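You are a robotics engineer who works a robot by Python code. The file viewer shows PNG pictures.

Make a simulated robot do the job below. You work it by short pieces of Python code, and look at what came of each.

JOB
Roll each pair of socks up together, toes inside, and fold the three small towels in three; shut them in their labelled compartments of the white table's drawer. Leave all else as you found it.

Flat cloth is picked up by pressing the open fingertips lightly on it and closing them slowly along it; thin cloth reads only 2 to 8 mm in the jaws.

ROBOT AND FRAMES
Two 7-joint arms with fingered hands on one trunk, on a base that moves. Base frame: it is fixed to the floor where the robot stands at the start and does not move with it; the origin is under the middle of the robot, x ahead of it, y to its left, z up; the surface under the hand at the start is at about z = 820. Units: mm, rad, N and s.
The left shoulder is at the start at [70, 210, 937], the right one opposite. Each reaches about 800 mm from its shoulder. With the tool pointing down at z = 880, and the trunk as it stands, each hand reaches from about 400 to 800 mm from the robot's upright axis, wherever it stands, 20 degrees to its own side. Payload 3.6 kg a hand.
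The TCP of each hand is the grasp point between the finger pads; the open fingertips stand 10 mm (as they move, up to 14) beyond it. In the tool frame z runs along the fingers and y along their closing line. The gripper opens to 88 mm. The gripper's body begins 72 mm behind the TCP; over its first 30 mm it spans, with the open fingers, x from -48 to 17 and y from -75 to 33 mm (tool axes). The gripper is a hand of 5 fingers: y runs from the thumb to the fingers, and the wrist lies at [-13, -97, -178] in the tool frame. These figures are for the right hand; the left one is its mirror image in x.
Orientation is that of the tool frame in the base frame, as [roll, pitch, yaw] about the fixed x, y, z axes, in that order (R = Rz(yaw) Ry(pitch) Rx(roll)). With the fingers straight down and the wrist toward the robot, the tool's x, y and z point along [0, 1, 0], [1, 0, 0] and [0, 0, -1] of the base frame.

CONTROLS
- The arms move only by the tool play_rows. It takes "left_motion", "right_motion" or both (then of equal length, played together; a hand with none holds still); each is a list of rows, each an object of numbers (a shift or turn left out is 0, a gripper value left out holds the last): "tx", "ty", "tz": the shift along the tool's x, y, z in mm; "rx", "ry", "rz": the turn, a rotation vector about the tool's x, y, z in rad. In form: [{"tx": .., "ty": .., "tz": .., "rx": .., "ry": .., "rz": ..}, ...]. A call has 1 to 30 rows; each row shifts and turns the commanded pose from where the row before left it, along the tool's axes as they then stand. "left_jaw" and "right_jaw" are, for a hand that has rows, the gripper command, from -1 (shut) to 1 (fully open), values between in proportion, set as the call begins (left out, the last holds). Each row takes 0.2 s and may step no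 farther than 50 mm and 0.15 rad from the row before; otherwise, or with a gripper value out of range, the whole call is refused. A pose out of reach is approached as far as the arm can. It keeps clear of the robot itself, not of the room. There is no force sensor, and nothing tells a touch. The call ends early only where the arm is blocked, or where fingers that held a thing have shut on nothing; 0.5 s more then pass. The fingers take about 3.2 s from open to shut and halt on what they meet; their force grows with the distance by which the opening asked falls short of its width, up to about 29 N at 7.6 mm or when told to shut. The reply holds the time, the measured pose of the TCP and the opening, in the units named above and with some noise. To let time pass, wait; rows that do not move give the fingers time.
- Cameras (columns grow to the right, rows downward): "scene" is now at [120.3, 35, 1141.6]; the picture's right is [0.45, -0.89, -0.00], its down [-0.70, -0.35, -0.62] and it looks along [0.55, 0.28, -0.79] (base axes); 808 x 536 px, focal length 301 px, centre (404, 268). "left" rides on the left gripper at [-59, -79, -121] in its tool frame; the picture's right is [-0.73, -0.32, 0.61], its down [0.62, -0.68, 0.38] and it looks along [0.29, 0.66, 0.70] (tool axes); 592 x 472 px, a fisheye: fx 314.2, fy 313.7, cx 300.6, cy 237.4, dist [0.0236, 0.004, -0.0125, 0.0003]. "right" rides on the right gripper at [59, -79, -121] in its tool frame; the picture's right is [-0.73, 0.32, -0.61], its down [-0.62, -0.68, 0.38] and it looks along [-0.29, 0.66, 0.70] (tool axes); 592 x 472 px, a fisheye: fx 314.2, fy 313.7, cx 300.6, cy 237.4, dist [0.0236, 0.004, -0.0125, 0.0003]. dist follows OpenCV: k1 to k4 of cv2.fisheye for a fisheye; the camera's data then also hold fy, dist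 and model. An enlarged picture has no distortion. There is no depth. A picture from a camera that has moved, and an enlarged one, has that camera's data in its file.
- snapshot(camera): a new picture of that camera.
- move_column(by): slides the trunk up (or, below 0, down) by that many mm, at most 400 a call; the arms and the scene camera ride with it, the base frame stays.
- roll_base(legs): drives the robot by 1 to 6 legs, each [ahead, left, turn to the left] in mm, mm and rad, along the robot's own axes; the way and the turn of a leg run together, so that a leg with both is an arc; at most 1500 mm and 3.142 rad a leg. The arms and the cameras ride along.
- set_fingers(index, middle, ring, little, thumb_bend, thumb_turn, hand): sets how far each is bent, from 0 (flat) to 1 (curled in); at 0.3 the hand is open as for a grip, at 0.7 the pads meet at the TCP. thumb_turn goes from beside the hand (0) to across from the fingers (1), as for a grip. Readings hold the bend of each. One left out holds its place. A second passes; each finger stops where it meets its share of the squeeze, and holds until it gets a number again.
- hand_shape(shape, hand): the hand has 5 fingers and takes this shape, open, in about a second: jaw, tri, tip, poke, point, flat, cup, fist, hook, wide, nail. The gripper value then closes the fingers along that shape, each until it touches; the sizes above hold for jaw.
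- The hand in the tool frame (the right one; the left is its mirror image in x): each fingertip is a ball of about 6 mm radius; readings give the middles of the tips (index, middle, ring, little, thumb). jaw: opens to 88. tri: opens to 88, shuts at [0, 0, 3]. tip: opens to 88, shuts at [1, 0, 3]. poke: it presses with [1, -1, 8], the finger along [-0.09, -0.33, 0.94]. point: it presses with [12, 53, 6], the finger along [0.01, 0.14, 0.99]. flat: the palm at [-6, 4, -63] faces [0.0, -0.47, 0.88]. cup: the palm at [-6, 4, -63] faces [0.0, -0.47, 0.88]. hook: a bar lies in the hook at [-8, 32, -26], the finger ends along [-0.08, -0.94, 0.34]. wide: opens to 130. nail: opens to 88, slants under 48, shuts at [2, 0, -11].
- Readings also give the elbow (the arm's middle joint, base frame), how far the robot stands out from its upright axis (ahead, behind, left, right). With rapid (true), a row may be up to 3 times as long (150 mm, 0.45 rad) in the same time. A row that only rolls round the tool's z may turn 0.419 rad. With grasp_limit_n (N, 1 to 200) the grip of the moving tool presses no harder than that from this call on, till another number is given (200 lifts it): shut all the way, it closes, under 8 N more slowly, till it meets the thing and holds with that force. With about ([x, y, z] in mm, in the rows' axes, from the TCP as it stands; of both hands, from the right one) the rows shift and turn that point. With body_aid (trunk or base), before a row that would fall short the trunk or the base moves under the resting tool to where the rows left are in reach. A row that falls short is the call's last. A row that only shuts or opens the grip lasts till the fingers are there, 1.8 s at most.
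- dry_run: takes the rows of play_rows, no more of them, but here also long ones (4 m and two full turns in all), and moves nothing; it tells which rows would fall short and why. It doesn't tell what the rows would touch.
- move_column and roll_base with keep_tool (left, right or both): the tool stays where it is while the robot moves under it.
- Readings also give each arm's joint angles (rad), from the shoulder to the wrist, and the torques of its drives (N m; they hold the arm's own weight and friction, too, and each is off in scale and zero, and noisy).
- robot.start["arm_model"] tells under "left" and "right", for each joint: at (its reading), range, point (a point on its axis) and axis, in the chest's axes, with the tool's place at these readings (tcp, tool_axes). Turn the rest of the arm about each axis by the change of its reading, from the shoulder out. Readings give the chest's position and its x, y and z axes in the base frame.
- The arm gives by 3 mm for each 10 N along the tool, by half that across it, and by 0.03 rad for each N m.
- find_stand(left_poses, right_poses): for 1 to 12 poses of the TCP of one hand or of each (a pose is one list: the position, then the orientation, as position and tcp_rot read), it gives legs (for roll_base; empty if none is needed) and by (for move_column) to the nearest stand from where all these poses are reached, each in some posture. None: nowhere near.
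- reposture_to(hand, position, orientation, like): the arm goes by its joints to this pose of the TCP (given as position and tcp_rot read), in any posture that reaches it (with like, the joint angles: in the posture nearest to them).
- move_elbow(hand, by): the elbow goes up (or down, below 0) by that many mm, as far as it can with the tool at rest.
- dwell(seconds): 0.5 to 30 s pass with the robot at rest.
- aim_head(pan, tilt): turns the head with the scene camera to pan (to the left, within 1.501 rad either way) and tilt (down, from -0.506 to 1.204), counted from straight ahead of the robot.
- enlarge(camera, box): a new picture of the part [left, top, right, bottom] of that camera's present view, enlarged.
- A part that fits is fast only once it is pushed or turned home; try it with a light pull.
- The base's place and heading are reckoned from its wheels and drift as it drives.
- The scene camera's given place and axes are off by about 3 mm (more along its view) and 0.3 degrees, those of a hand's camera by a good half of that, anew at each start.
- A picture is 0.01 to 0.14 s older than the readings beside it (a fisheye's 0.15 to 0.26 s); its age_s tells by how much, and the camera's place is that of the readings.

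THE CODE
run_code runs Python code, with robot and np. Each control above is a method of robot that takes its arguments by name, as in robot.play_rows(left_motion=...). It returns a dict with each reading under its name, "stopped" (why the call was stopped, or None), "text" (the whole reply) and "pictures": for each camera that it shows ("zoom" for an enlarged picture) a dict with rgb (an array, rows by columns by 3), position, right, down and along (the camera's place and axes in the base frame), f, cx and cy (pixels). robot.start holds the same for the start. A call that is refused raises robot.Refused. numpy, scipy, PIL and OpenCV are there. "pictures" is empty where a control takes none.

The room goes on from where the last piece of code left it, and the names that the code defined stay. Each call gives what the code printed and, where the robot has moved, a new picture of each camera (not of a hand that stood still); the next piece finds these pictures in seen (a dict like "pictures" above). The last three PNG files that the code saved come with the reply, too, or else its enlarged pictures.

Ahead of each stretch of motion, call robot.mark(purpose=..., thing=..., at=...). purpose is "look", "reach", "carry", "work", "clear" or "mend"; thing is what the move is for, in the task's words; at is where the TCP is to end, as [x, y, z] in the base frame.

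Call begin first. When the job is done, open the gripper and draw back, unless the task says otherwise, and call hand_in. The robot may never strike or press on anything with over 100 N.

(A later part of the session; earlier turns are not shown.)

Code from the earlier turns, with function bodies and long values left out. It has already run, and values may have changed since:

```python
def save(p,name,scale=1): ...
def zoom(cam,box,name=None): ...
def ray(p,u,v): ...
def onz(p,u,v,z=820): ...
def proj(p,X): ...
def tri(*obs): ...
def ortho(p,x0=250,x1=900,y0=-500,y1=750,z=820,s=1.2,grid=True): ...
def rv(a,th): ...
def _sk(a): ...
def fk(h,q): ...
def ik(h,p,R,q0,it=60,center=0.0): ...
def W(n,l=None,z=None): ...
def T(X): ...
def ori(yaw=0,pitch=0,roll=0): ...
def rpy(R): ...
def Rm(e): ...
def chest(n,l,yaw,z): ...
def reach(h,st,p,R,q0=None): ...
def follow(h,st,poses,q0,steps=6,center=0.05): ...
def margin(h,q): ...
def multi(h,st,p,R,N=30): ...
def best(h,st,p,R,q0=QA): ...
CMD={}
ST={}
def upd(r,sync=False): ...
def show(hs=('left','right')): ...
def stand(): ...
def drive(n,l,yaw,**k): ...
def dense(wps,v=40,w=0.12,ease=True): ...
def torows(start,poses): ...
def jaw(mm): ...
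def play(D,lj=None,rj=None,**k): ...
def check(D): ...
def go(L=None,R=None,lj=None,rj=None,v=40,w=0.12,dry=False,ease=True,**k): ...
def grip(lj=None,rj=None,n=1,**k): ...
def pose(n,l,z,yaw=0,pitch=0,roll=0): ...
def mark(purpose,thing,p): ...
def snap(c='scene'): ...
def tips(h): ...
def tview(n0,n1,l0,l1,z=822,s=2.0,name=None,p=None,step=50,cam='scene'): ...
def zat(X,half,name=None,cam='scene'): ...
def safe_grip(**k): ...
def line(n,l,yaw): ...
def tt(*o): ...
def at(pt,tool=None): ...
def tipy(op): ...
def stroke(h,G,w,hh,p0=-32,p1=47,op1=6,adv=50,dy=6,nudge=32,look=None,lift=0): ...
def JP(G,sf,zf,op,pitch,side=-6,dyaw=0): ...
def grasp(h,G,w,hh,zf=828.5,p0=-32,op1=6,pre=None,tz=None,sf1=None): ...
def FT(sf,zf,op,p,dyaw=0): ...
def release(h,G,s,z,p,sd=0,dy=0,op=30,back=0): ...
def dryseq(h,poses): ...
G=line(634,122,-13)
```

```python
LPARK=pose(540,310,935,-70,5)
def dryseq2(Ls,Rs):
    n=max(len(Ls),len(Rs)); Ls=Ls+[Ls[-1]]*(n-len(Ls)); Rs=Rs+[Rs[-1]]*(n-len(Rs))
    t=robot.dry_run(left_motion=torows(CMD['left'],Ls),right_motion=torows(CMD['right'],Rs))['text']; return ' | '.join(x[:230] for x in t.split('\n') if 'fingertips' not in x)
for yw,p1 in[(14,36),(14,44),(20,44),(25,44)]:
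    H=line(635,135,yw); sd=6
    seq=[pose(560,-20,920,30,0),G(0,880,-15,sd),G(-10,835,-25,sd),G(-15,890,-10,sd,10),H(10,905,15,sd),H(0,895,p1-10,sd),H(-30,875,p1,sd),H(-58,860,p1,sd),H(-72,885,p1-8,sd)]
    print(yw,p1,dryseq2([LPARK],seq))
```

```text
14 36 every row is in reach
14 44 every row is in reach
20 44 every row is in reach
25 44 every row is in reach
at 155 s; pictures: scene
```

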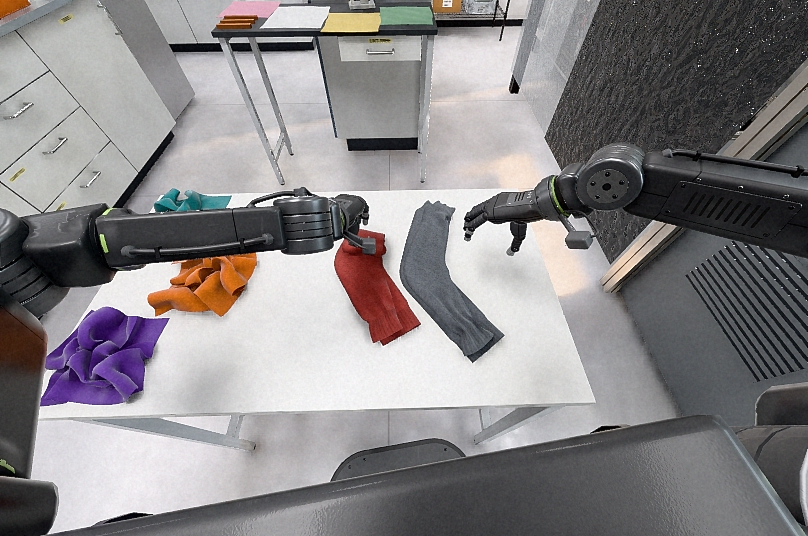

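```python
mark('work','red socks, roll',line(635,135,15)(-58,860))
go(L=[pose(590,200,935,-40,5),pose(605,320,945,-65,5)],R=[pose(540,-60,930,40,0),pose(600,60,915,0,-10)],rj=40,v=38)
tview(540,680,50,200,z=838,s=3,name='c.png',cam='right')
G=line(634,122,-13)
s0=grasp('right',G,24,28,zf=828.5,tz=841,p0=-25,op1=0,sf1=-13)
safe_grip(rj=0,n=1)
show(['right']); zat((610,125,845),80,'a.png','left')
H=line(635,135,15)
go(R=[G(-20,868,-16,6,4),H(0,900,8,6,-8),H(2,897,30,6)],v=12,w=0.12)
zat((625,135,865),80,'b.png','left')
```

```text
right T [618.  131.5 835.1] err [-0.7 -0.2 -0.2] rot 0.003 open 0.0 q [ 1.54  0.1  -1.9   1.12  1.47 -1.22  1.43] elb [ 454. -119. 1124.]
at 166 s; pictures: scene, right, left, c.png, a.png, b.png
```

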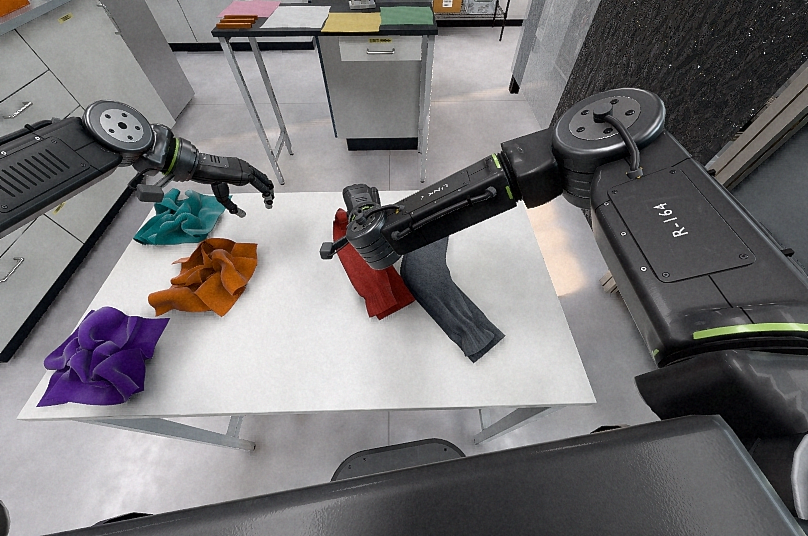

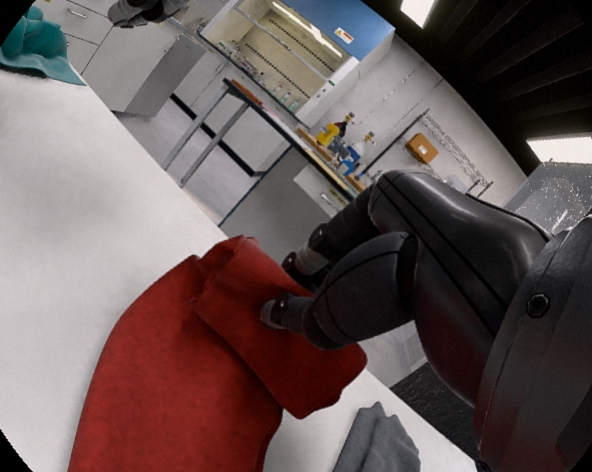

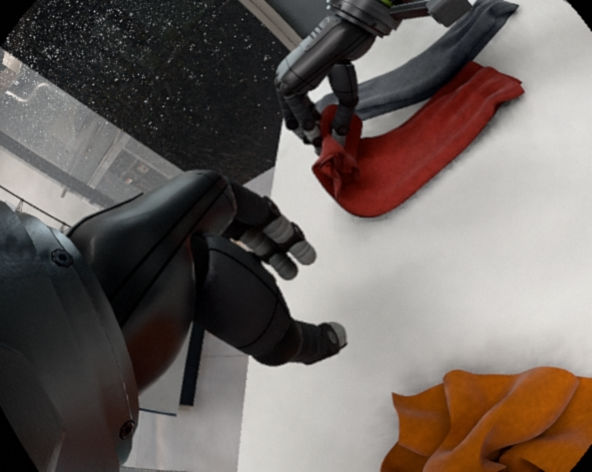

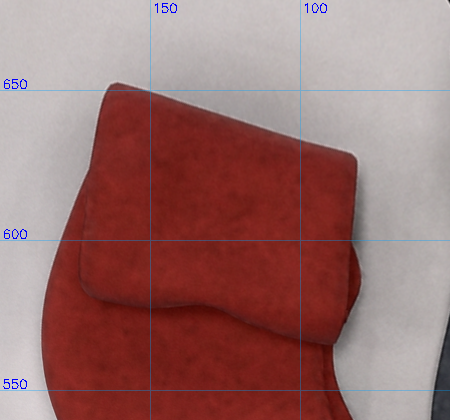

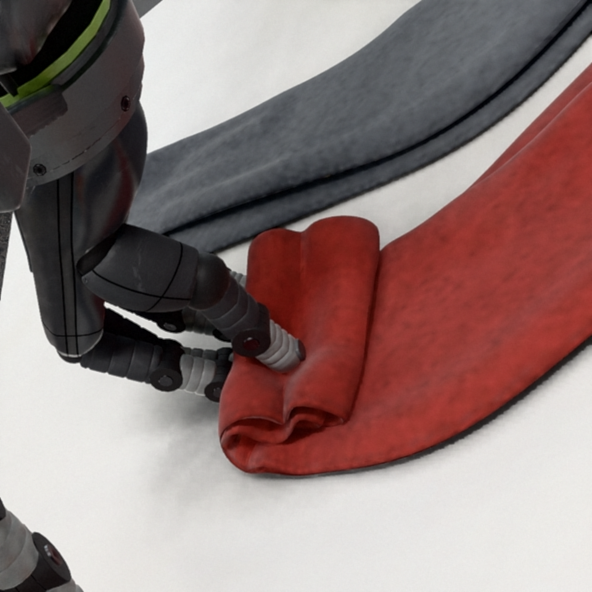

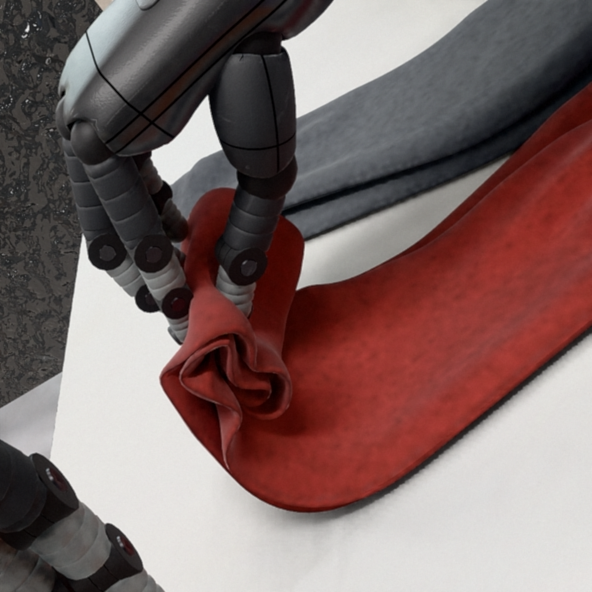

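```python
H=line(635,135,15)
go(R=[H(-6,882,43,4,2),H(-24,869,46,4,4),H(-42,858,46,4,5)],v=8,w=0.12)
show(['right']); zat((600,130,855),80,'a.png','left')
release('right',H,-42,858,46,sd=4,dy=5,op=46)
zl=zat((600,130,850),80,'b.png','left')
V=tview(440,680,20,230,z=840,s=2.5,name='c.png',cam='right')
```

```text
right T [592.8 127.8 857.4] err [-0.6 -0.2 -0.6] rot 0.004 open 0.0 q [ 1.3   0.38 -2.05  1.86 -0.4  -1.39  2.01] elb [ 438. -208. 1051.]
at 176 s; pictures: scene, right, a.png, b.png, c.png
```

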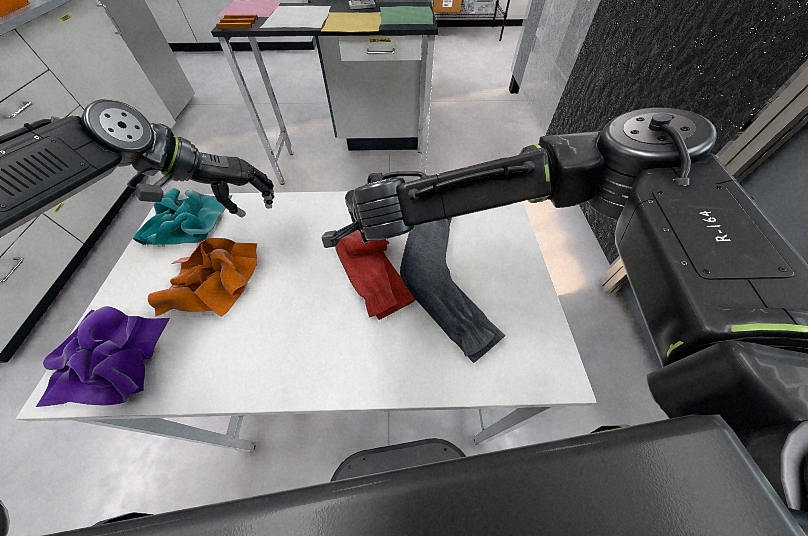

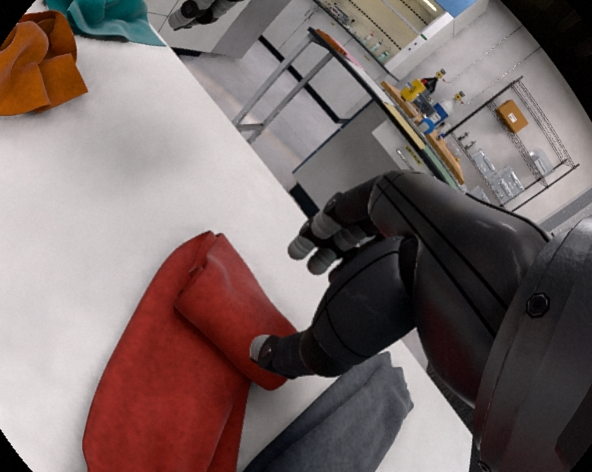

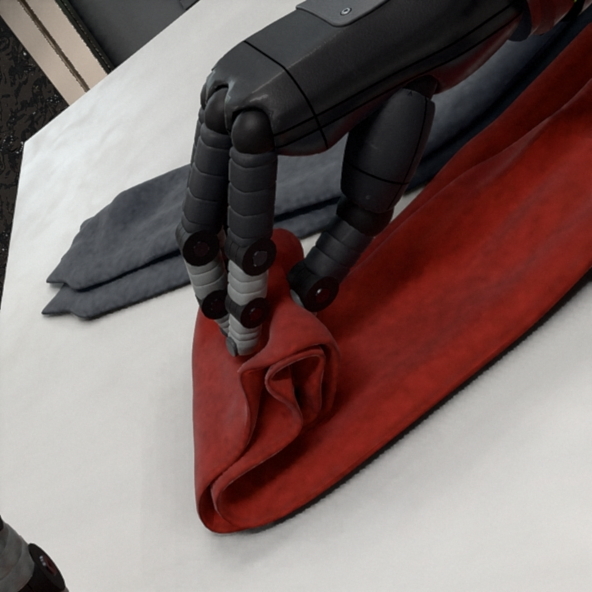

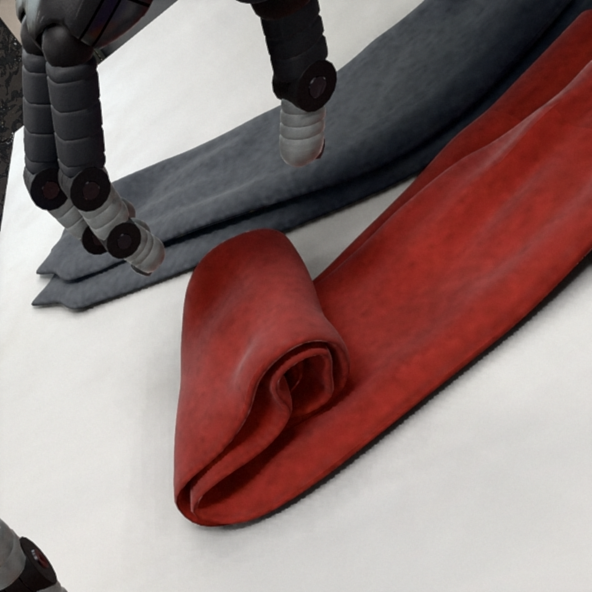

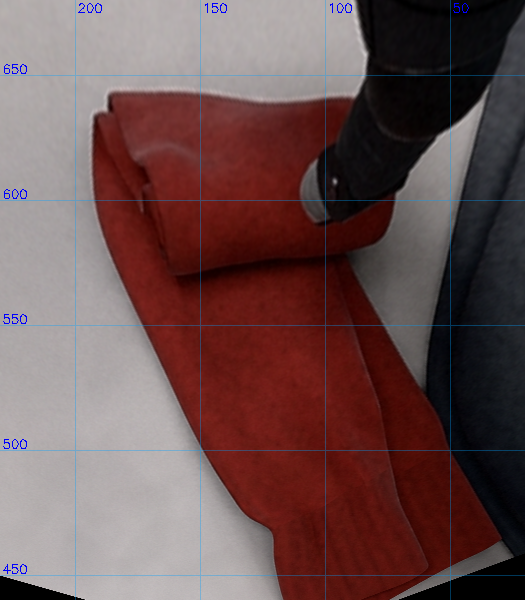

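```python
def flip(h,G,H,w,hh,tz,zl=897,zend=858,adv=42,op=46,look=None,wg=26,sf1=-14,p1=46,dy=0,rel=True):
    K='L' if h=='left' else 'R'; J='lj' if h=='left' else 'rj'; sd=-6 if h=='left' else 6
    grasp(h,G,wg,hh,zf=828.5,tz=tz,p0=-25,op1=0,sf1=sf1)
    if ST[h+'_opening']>8: safe_grip(**{J:0})
    if look: look('a.png')
    go(**{K:[G(sf1-7,zl-29,-16,sd),H(0,zl+3,8,sd),H(2,zl,30,sd),H(-6,zl-15,p1-3,sd,dy*.4),H(-0.57*adv,(zl-15+zend)/2-1,p1,sd,dy*.8),H(-adv,zend,p1,sd,dy)]},v=[13,13,12,9,8,8],w=0.12)
    show([h])
    if look: look('b.png')
    if rel: release(h,H,-adv,zend,p1,sd=sd,dy=dy,op=op)
G=line(635,129,4); H=line(632,150,22)
mark('work','red socks, roll',H(-42,862))
flip('right',G,H,58,33,tz=844,zl=900,zend=862,adv=42,wg=30,sf1=-15,op=50,look=lambda n: zat((610,140,855),80,n,'left'))
V=tview(440,700,30,250,z=842,s=2.5,name='c.png',cam='right')
```

```text
right T [589.7 140.  861.7] err [-1.1  0.2 -0.3] rot 0.008 open 0.0 q [ 1.18  0.42 -1.88  1.88 -0.45 -1.3   1.86] elb [ 425. -221. 1019.]
at 189 s; pictures: scene, right, a.png, b.png, c.png
```

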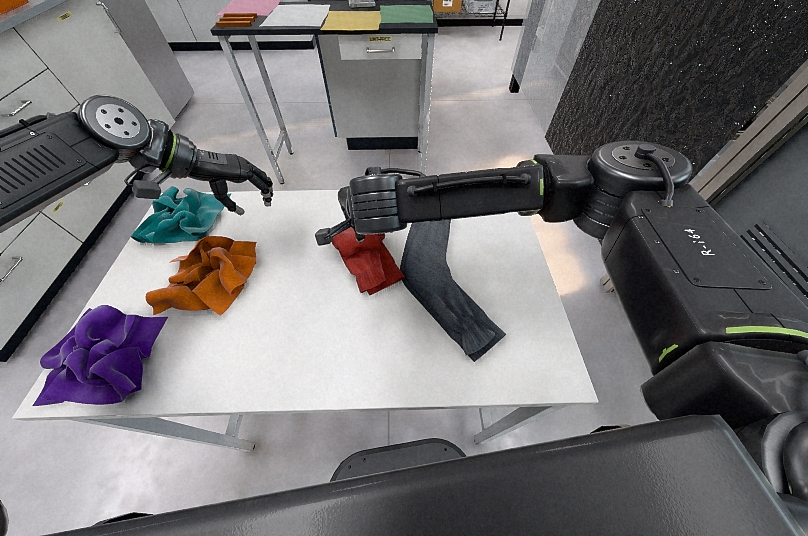

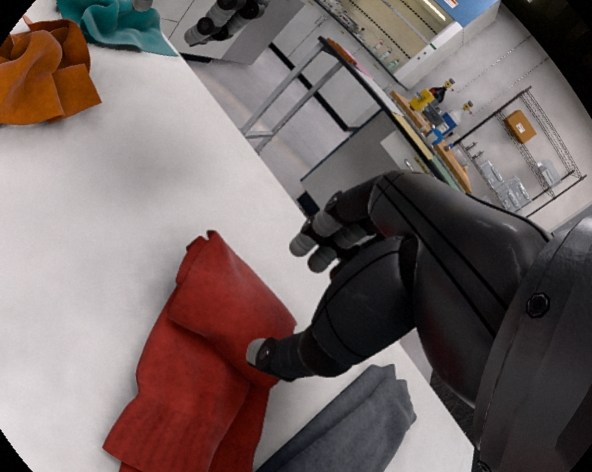

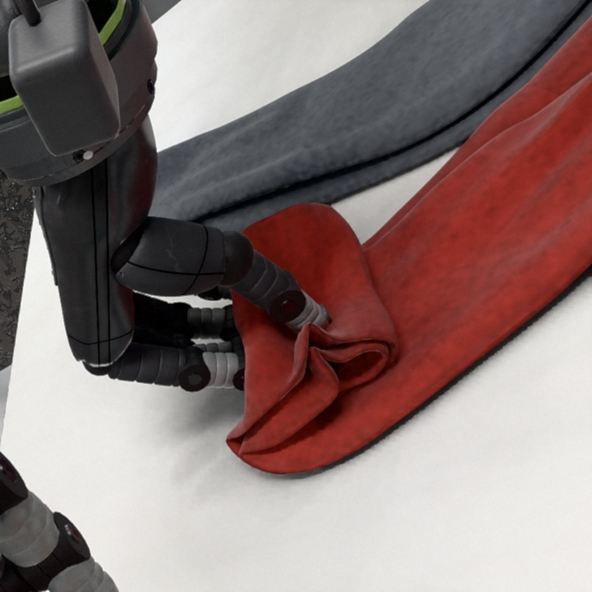

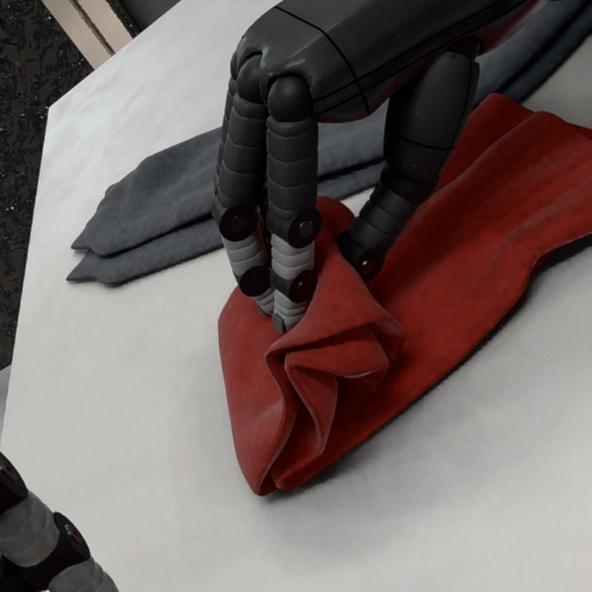

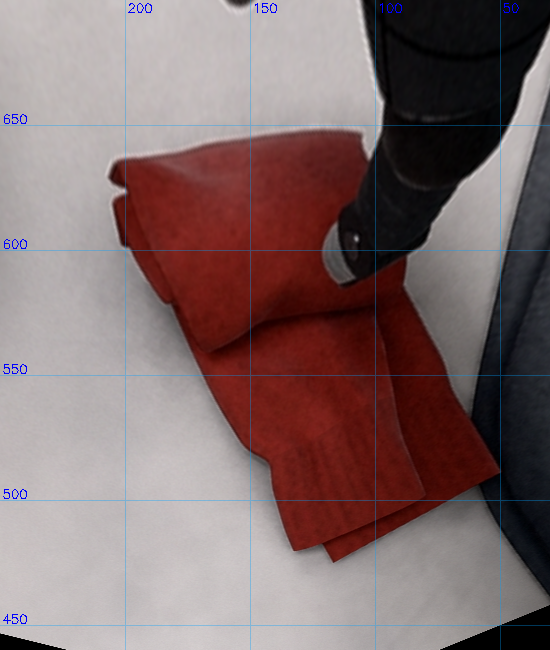

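```python
zl=zat((605,160,845),60,'a.png','left'); zr=zat((600,140,845),80,'b.png','right')
```

```text
at 189 s; pictures: a.png, b.png
```

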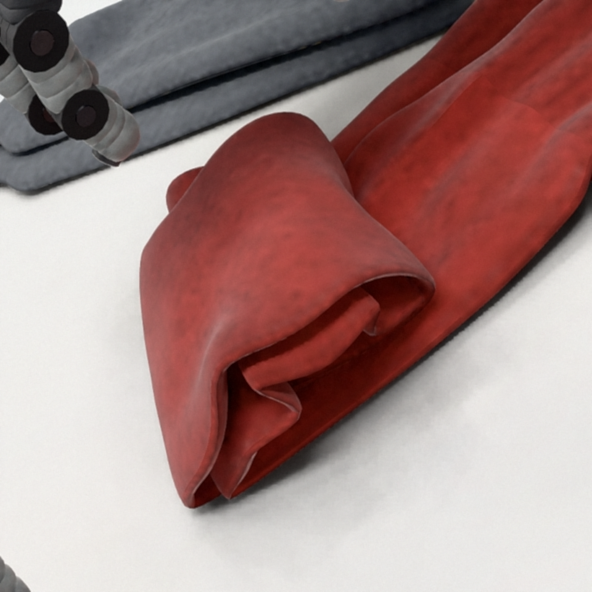

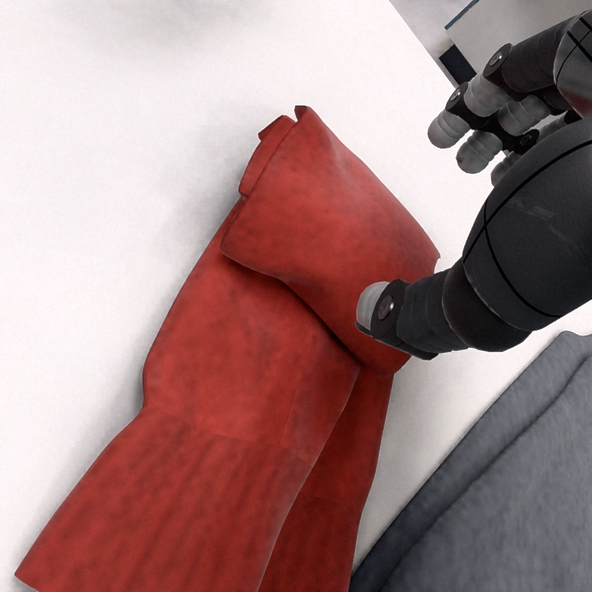

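```python
G=line(640,146,12); H=line(622,160,22)
mark('work','red socks, roll',H(-36,860))
flip('right',G,H,70,38,tz=847,zl=893,zend=860,adv=36,wg=50,sf1=-26,op=60,p1=48,look=lambda n: zat((600,150,855),80,n,'left'))
V=tview(440,700,30,250,z=842,s=2.5,name='c.png',cam='right')
```

```text
right T [584.9 152.2 859.5] err [-1.4  0.1 -0.5] rot 0.005 open 0.0 q [ 1.15  0.38 -1.87  1.84 -0.5  -1.33  1.87] elb [ 424. -208. 1009.]
at 201 s; pictures: scene, right, a.png, b.png, c.png
```

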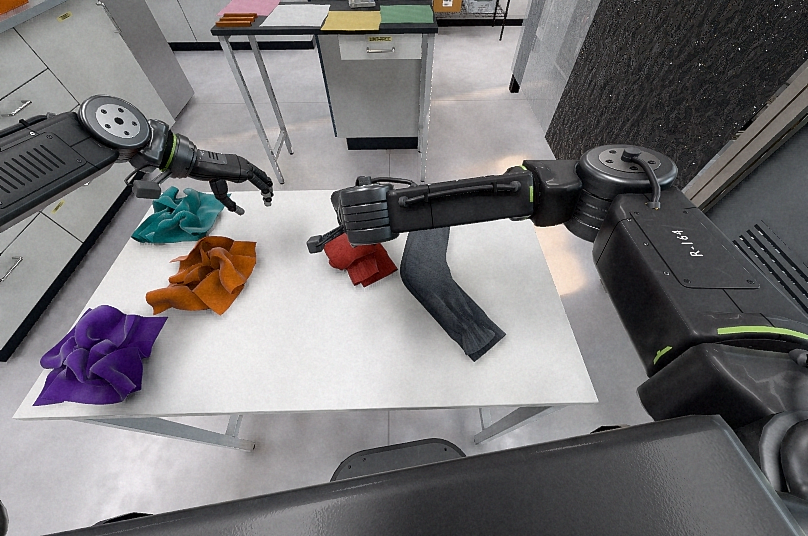

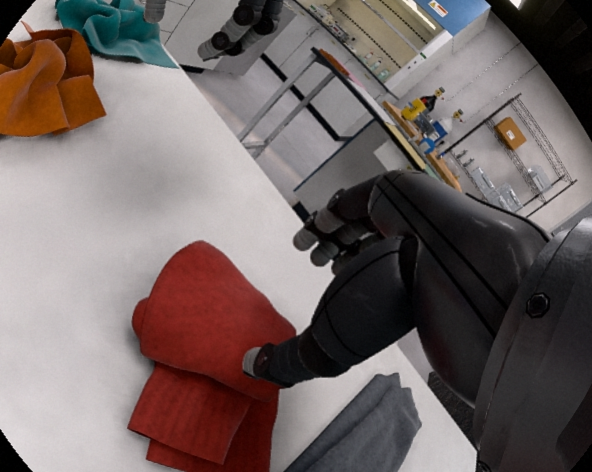

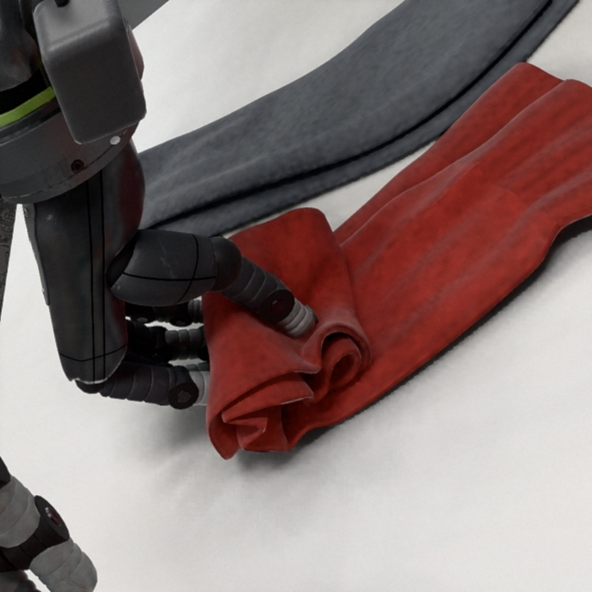

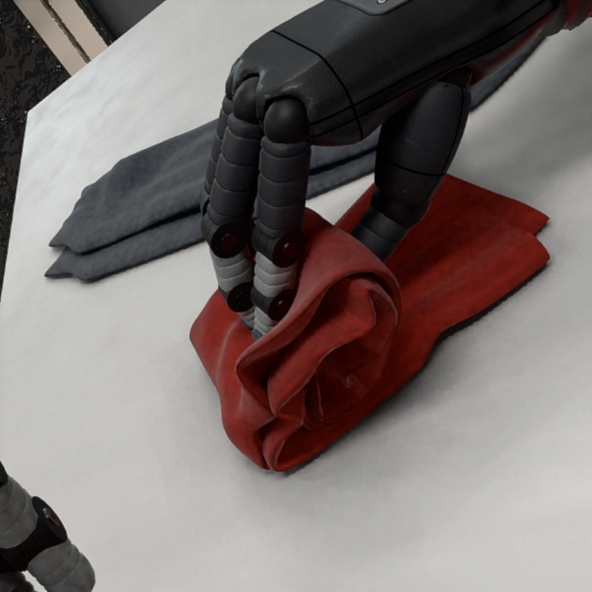

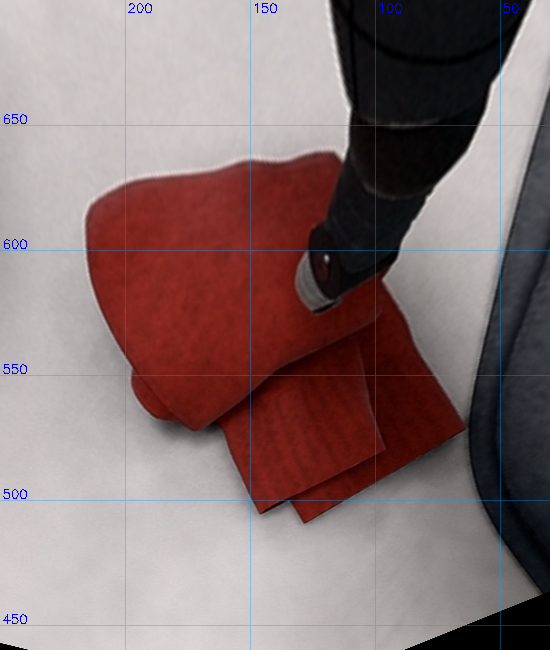

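```python
def flip2(h,G,H,w,hh,tz,p0=-40,zl=885,zend=860,adv=30,op=60,look=None,sf1=-28,p1=48,dy=0,rel=True,zf=829.5):
    K='L' if h=='left' else 'R'; J='lj' if h=='left' else 'rj'; sd=-6 if h=='left' else 6
    grasp(h,G,w,hh,zf=zf,tz=tz,p0=p0,op1=0,sf1=sf1)
    if ST[h+'_opening']>10: safe_grip(**{J:0})
    if look: look('a.png')
    go(**{K:[G(sf1-7,zl-22,p0+14,sd),H(0,zl+3,8,sd),H(2,zl,30,sd),H(-6,zl-10,p1-3,sd,dy*.4),H(-adv,zend,p1,sd,dy)]},v=[13,13,12,9,8],w=0.13)
    show([h])
    if look: look('b.png')
    if rel: release(h,H,-adv,zend,p1,sd=sd,dy=dy,op=op)
G=line(624,160,16); H=line(604,160,22)
print(dryseq('right',[G(-20,880,-15,6),G(-34,840,-40,6),H(0,888,8,6),H(-6,875,45,6),H(-26,860,48,6),H(-40,884,40,6)]))
mark('work','red socks, roll',H(-26,860))
flip2('right',G,H,56,42,tz=851,adv=26,sf1=-30,look=lambda n: zat((590,160,855),80,n,'left'))
V=tview(440,700,30,250,z=845,s=2.5,name='c.png',cam='right')
```

```text
every row is in reach
right T [577.4 155.5 859.6] err [-0.2 -0.3 -0.4] rot 0.006 open 0.0 q [ 1.26  0.32 -2.01  1.86 -0.44 -1.42  1.96] elb [ 437. -191. 1034.]
at 215 s; pictures: scene, right, a.png, b.png, c.png
```

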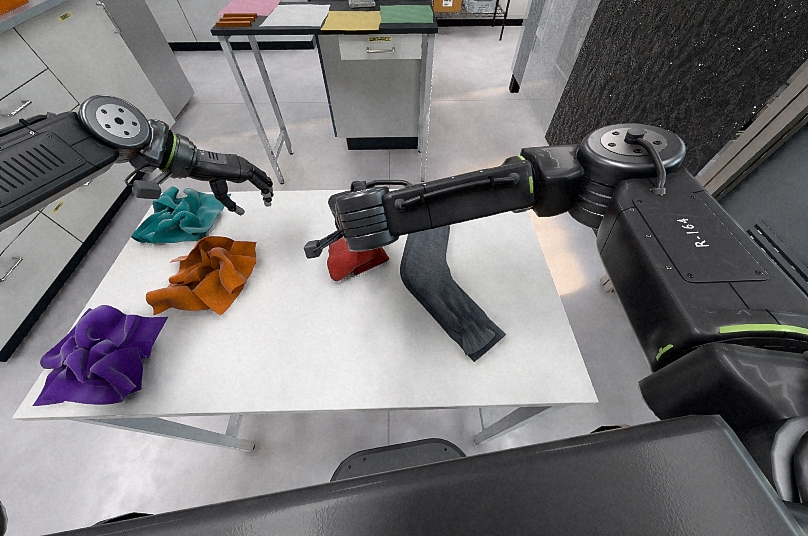

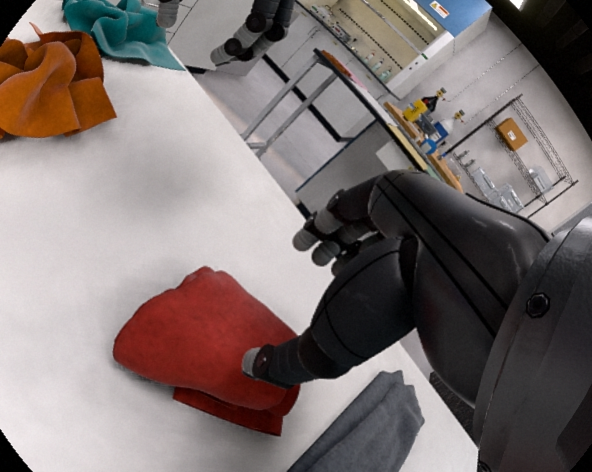

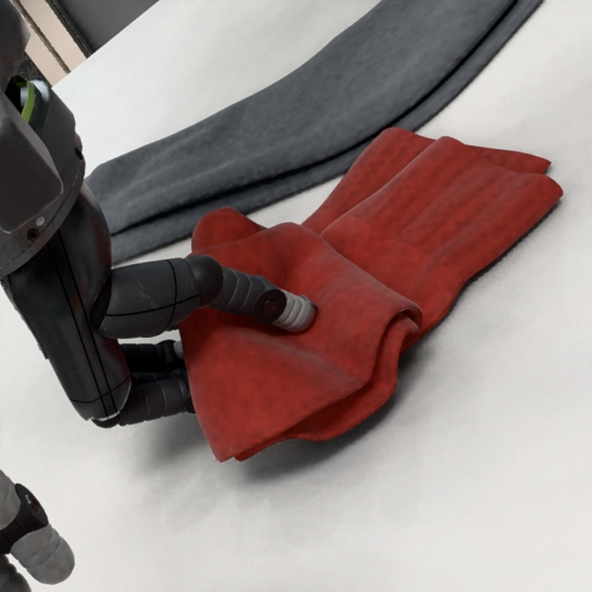

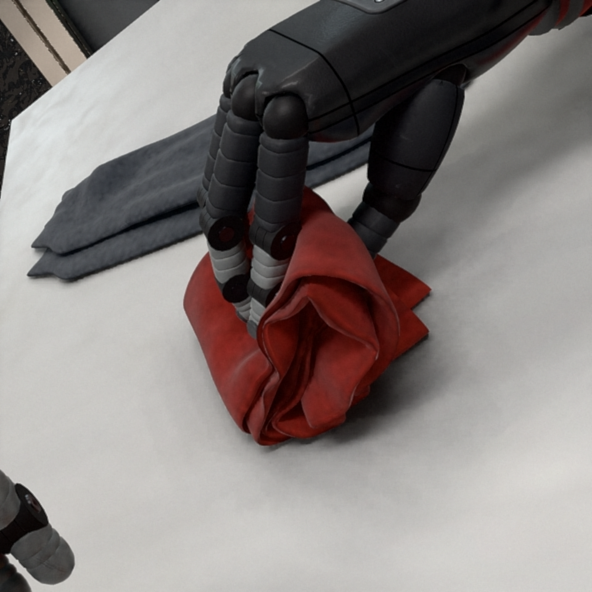

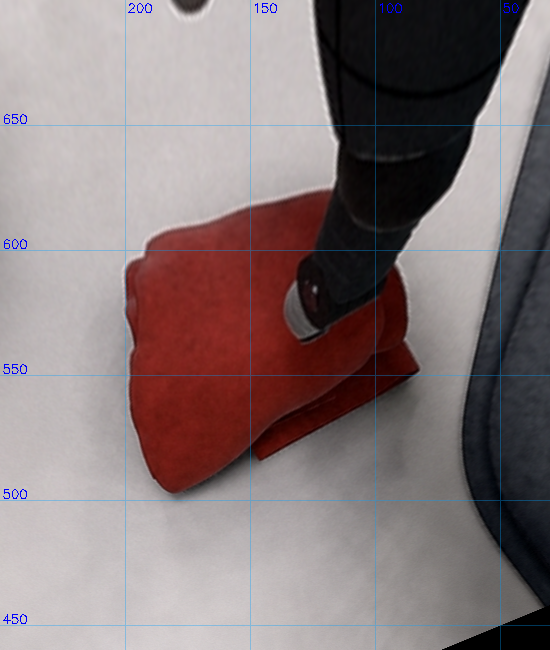

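```python
zl=zat((560,170,845),65,'a.png','left'); zr=zat((565,145,845),80,'b.png','right')
```

```text
at 215 s; pictures: a.png, b.png
```

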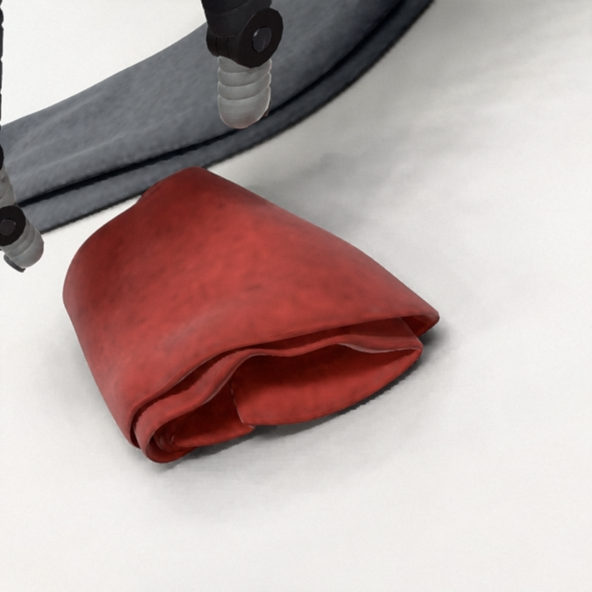

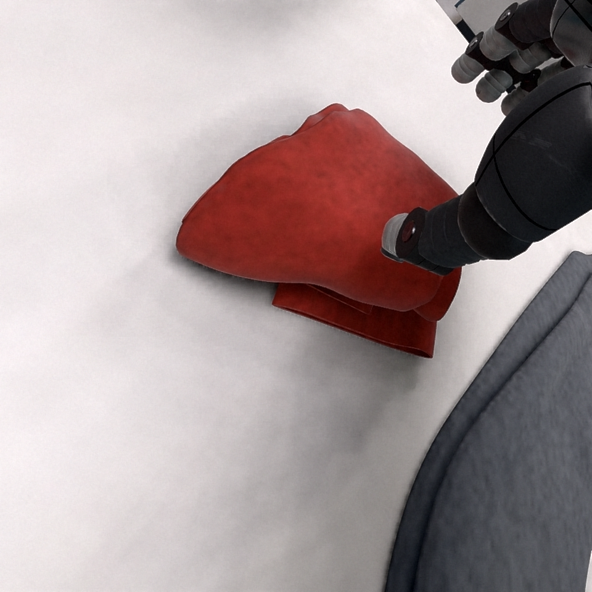

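```python
G=line(728,-48,-15)
for p1 in (46,40,35):
    print(p1,dryseq('right',[G(-10,880,-3,6),G(-12,833,-14,6),G(-30,872,10,6),G(-70,876,p1-8,6),G(-96,853,p1,6),G(-110,880,p1-8,6)]))
mark('reach','grey socks, toes',G(-10,833))
go(R=[pose(620,70,925,10,5),G(-25,890,-3,6)],L=[pose(620,280,950,-65,5),pose(640,190,950,-70,8)],rj=36,v=38)
show()
V=tview(620,790,-130,60,z=828,s=3,name='a.png',cam='right')
zat((700,-45,835),80,'b.png','left')
```

```text
46 right hand would fall short: row 4, 5, 6 (row 4: joint 3, 6 at its end (1 is at the shoulder); short by 7.0 mm and 0.07 rad; another posture of the arm reaches the last pose; with body_aid the robot looks for a place from which the rows are in reach)
40 right hand would fall short: row 5, 6 (row 5: joint 3, 6 at its end (1 is at the shoulder); short by 31.0 mm and 0.122 rad; another posture of the arm reaches the last pose; with body_aid the robot looks for a place from which the rows are in reach)
35 right hand would fall short: row 5 (row 5: joint 3, 6 at its end (1 is at the shoulder); short by 17.0 mm and 0.07 rad; another posture of the arm reaches the last pose; with body_aid the robot looks for a place from which the rows are in reach)
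left T [639.9 188.5 949.6] err [-0.1 -1.5 -0.4] rot 0.003 open 36.5 q [ 1.54  0.59 -1.59  1.29  2.1  -0.93 -0.84] elb [ 347.  441. 1128.]
right T [704.4 -37.  888.4] err [-1.  -1.3 -1.6] rot 0.004 open 36.1 q [ 1.6   0.55 -1.81  1.45  1.01 -1.23  1.46] elb [ 440. -254. 1137.]
at 217 s; pictures: scene, right, left, a.png, b.png
```

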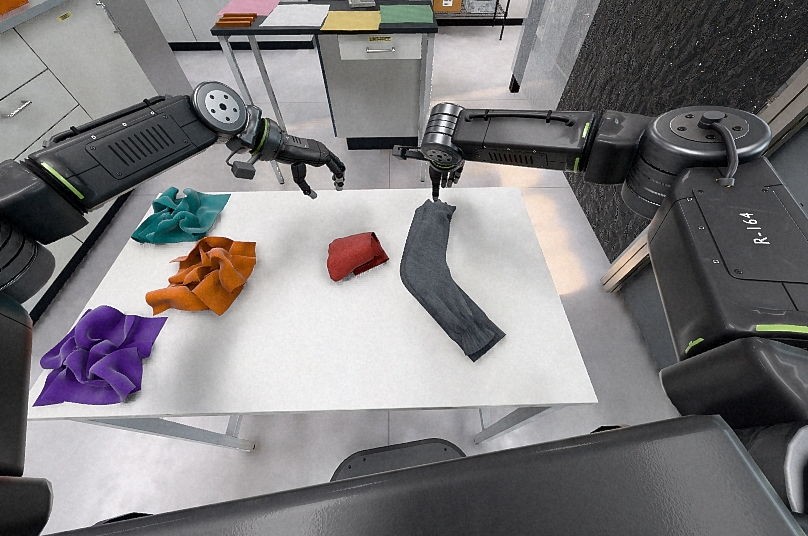

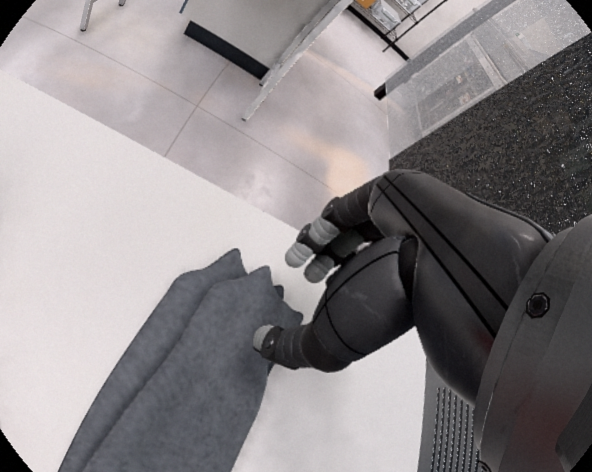

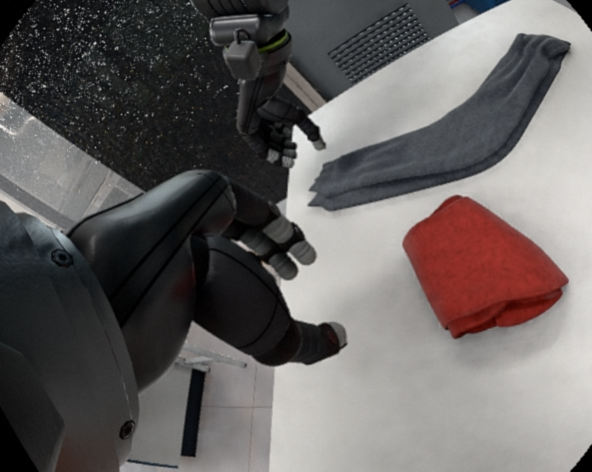

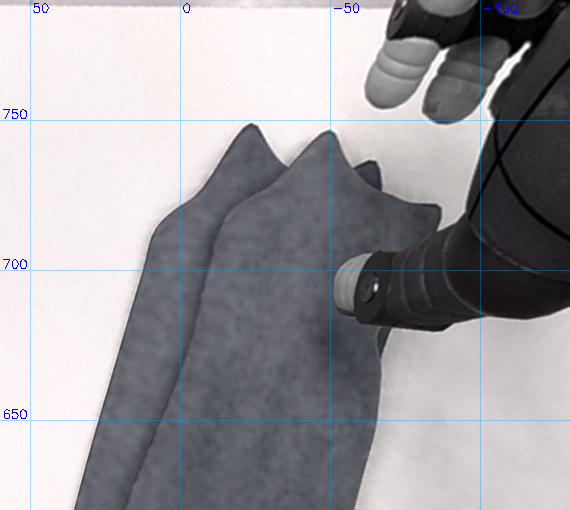

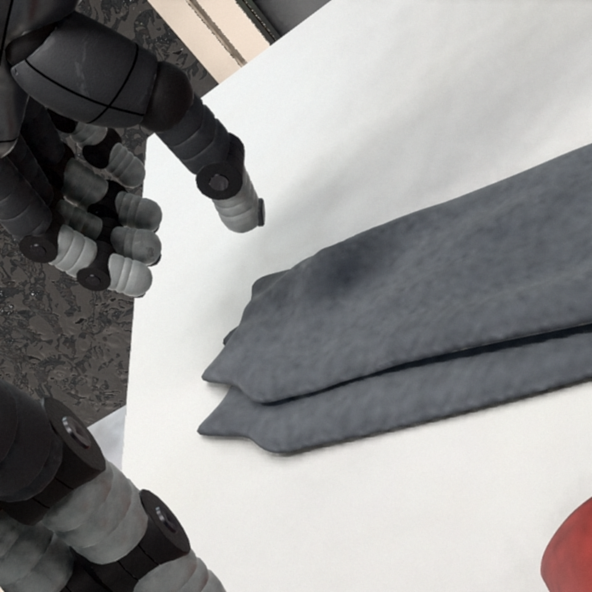

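```python
st=stand(); print(st)
for p1,dy in ((30,0),(25,0),(35,8),(40,12)):
    print(p1,dy,dryseq('right',[G(-10,850,-3,6),G(-12,833,-14,6),G(-30,872,5,6),G(-70,876,p1-8,6,dy),G(-96,850,p1,6,dy),G(-106,880,p1-8,6,dy)]))
for s,p in[(-10,-14),(-60,-25),(-60,-15),(-90,-25),(-110,46)]:
    q,e,el,wr=best('left',st,*G(s,835,p,-6)); print(s,p,round(e),q,el.round())
for q,e in sorted(multi('right',st,*G(-96,853,46,6),N=25),key=lambda x:x[1][2]): print(q,e.round())
```

```text
(np.float64(53.843201423098854), np.float64(43.413818773653226), np.float64(7.173431595037906), 1137.5)
30 0 every row is in reach
25 0 every row is in reach
35 8 right hand would fall short: row 5 (row 5: joint 3, 6 at its end (1 is at the shoulder); short by 9.0 mm and 0.035 rad; another posture of the arm reaches the last pose; with body_aid the robot looks for a place from which the rows are in reach)
40 12 every row is in reach
-10 -14 124 [ 1.34 -0.37 -1.57  0.15  1.3  -1.    0.34] [ 378.  156. 1076.]
-60 -25 37 [ 1.34 -0.37 -1.43  0.4   1.18 -1.21  0.43] [ 379.  156. 1080.]
-60 -15 9 [ 1.35 -0.37 -1.57  0.44  1.23 -1.07  0.5 ] [ 379.  156. 1079.]
-90 -25 12 [ 1.37 -0.37 -1.57  0.44  1.33 -1.22  0.46] [ 380.  156. 1083.]
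-110 46 0 [ 0.83  0.14 -1.5   1.5  -0.63 -0.98  1.59] [321. 303. 934.]
[ 0.11 -0.01 -0.44  1.8  -1.1  -0.95  1.04] [ 207. -134.  836.]
[ 0.12 -0.01 -0.45  1.8  -1.1  -0.96  1.05] [ 208. -135.  836.]
[ 0.12 -0.01 -0.45  1.8  -1.1  -0.96  1.05] [ 208. -135.  836.]
[ 0.12 -0.   -0.45  1.8   2.04  0.96 -2.09] [ 209. -137.  836.]
[ 0.13  0.01 -0.47  1.8  -1.09 -0.98  1.06] [ 211. -140.  837.]
[ 0.13  0.01 -0.47  1.8  -1.09 -0.98  1.06] [ 211. -140.  837.]
[ 0.14  0.04 -0.49  1.8  -1.08 -1.    1.07] [ 215. -147.  837.]
[ 0.14  0.04 -0.49  1.8   2.07  1.01 -2.06] [ 216. -148.  837.]
[ 0.15  0.05 -0.5   1.8  -1.07 -1.01  1.08] [ 218. -150.  838.]
[ 0.15  0.05 -0.51  1.8   2.07  1.02 -2.06] [ 218. -151.  838.]
[ 0.15  0.06 -0.51  1.8  -1.06 -1.03  1.09] [ 220. -153.  838.]
[ 0.16  0.07 -0.52  1.8  -1.06 -1.03  1.09] [ 221. -154.  838.]
[ 0.16  0.07 -0.53  1.8  -1.06 -1.04  1.1 ] [ 222. -156.  839.]
[ 0.17  0.09 -0.54  1.8   2.09  1.06 -2.03] [ 226. -161.  840.]
[ 0.18  0.1  -0.56  1.8   2.1   1.07 -2.02] [ 228. -164.  840.]
[ 0.   -0.37 -0.14  1.8  -1.24 -0.59  0.82] [164. -39. 854.]
[ 0.   -0.37 -0.14  1.8  -1.24 -0.59  0.82] [164. -39. 854.]
[ 0.   -0.37 -0.14  1.8  -1.24 -0.59  0.82] [164. -39. 854.]
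[ 0.   -0.37 -0.14  1.8  -1.24 -0.59  0.82] [164. -39. 854.]
at 217 s; pictures: scene
```

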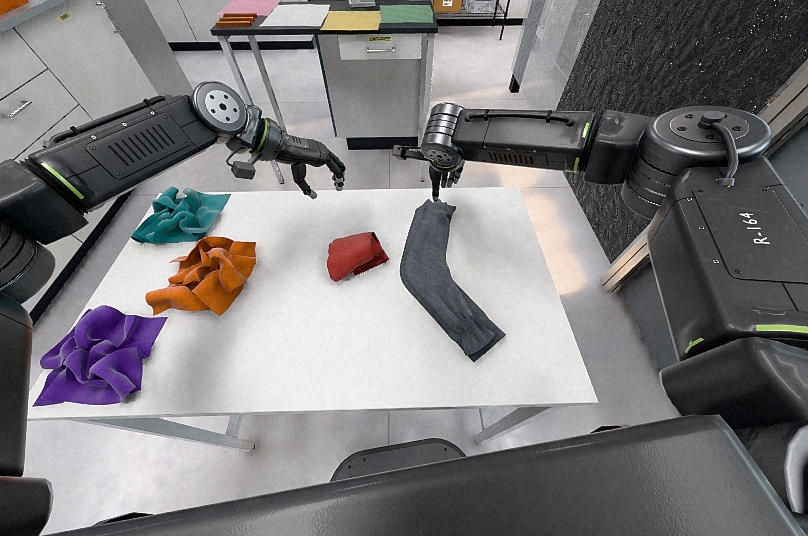

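```python
G=line(729,-46,-15)
mark('work','grey socks, toes',G(-96,850))
op0=36;pa=-3.5
go(R=[JP(G,15,850,op0,pa,6),JP(G,14,826.8,op0,pa,6)],v=[22,10])
show(['right']); print(tips('right'))
n=7
D={'right':[JP(G,14-21*k/n,826.8,op0*(1-k/n),pa+(-13-pa)*(k/n)**2,6) for k in range(1,n+1)]}
try: play(D,rj=0)
except RuntimeError: pass
show(['right']); zat((715,-45,835),70,'a.png','left')
go(R=[G(-18,852,-4,6),G(-36,870,10,6)],v=11)
zat((690,-40,850),70,'b.png','left'); zoom('right',[150,180,400,430],'c.png')
```

```text
right T [720.5 -38.5 831.6] err [-0.6 -0.9  0.3] rot 0.002 open 36.1 q [ 1.5   0.48 -1.85  1.29  0.97 -1.1   1.45] elb [ 445. -236. 1109.]
[[744.87 -39.95 827.94]
 [739.13 -53.73 827.16]
 [738.2  -67.25 829.21]
 [737.18 -79.72 840.19]
 [695.89 -32.53 830.83]]
right T [717.7 -37.3 831.4] err [-1.1 -0.3  0.3] rot 0.004 open 0.0 q [ 1.48  0.44 -1.79  1.14  1.18 -1.13  1.24] elb [ 447. -225. 1105.]
at 222 s; pictures: scene, right, a.png, b.png, c.png
```

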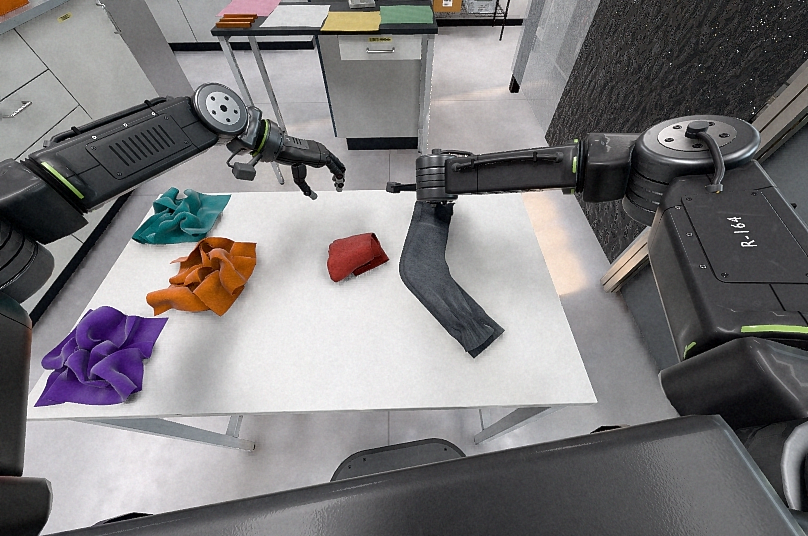

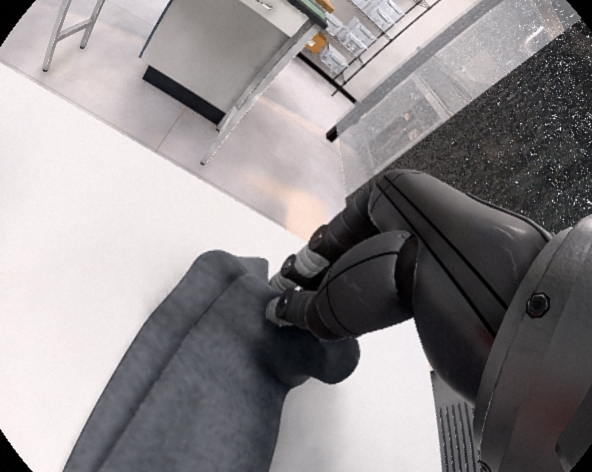

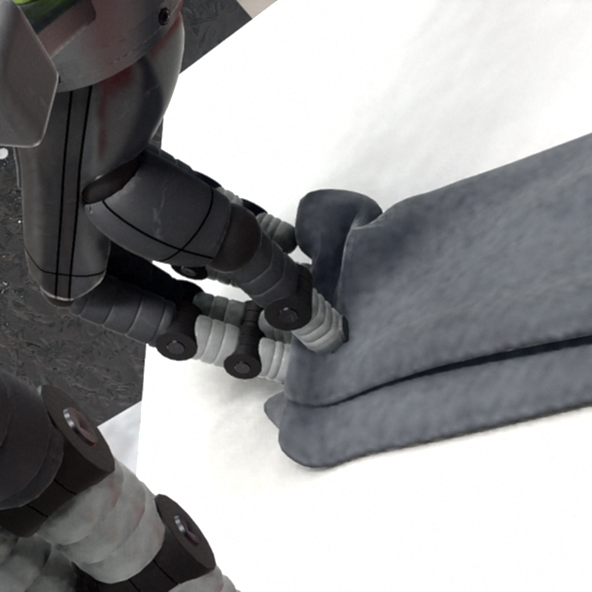

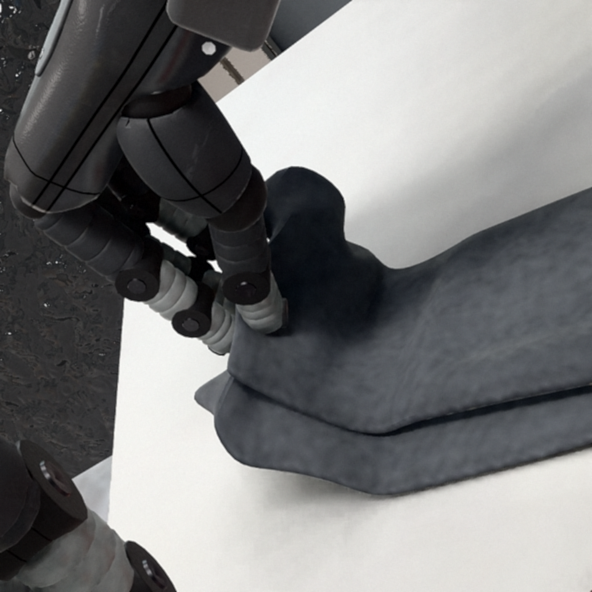

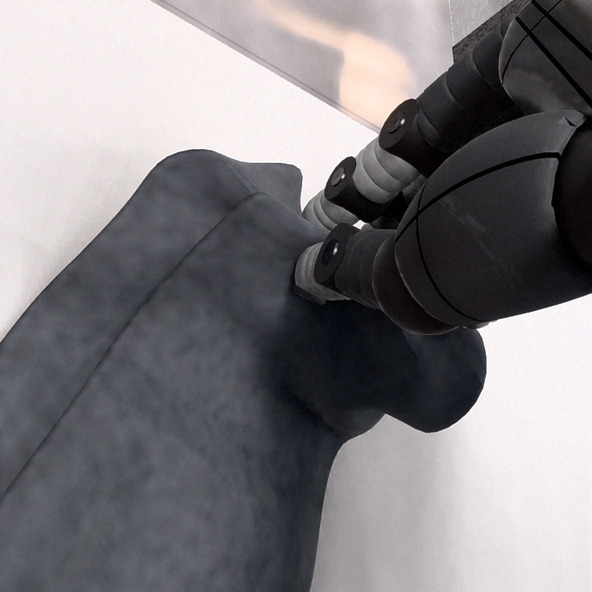

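```python
go(R=[G(-60,870,24,6),G(-80,852,30,6)],v=9,w=0.12)
show(['right']); zat((660,-30,845),70,'a.png','left')
fs=[(-76,852,5,28),(-76,852,11,24),(-77,851,16,19),(-80,850,22,14),(-85,849,27,9),(-92,848,30,5),(-100,848,30,2),(-109,848,30,0),(-118,850,30,0),(-124,860,30,0),(-118,878,30,0),(-100,890,30,-2)]
D={'right':[JP(G,s,z,o,p,6) for s,z,o,p in fs]}
ok,t=check(D); print(ok)
play(D,rj=30)
zat((650,-30,845),70,'b.png','left')
V=tview(560,740,-110,80,z=835,s=3,name='c.png',cam='right')
```

```text
right T [652.3 -20.4 851.2] err [-1.  -0.9 -0.8] rot 0.006 open 0.0 q [ 1.81  0.23 -2.51  1.83  0.51 -1.42  2.5 ] elb [ 452. -170. 1187.]
True
at 227 s; pictures: scene, right, a.png, b.png, c.png
```

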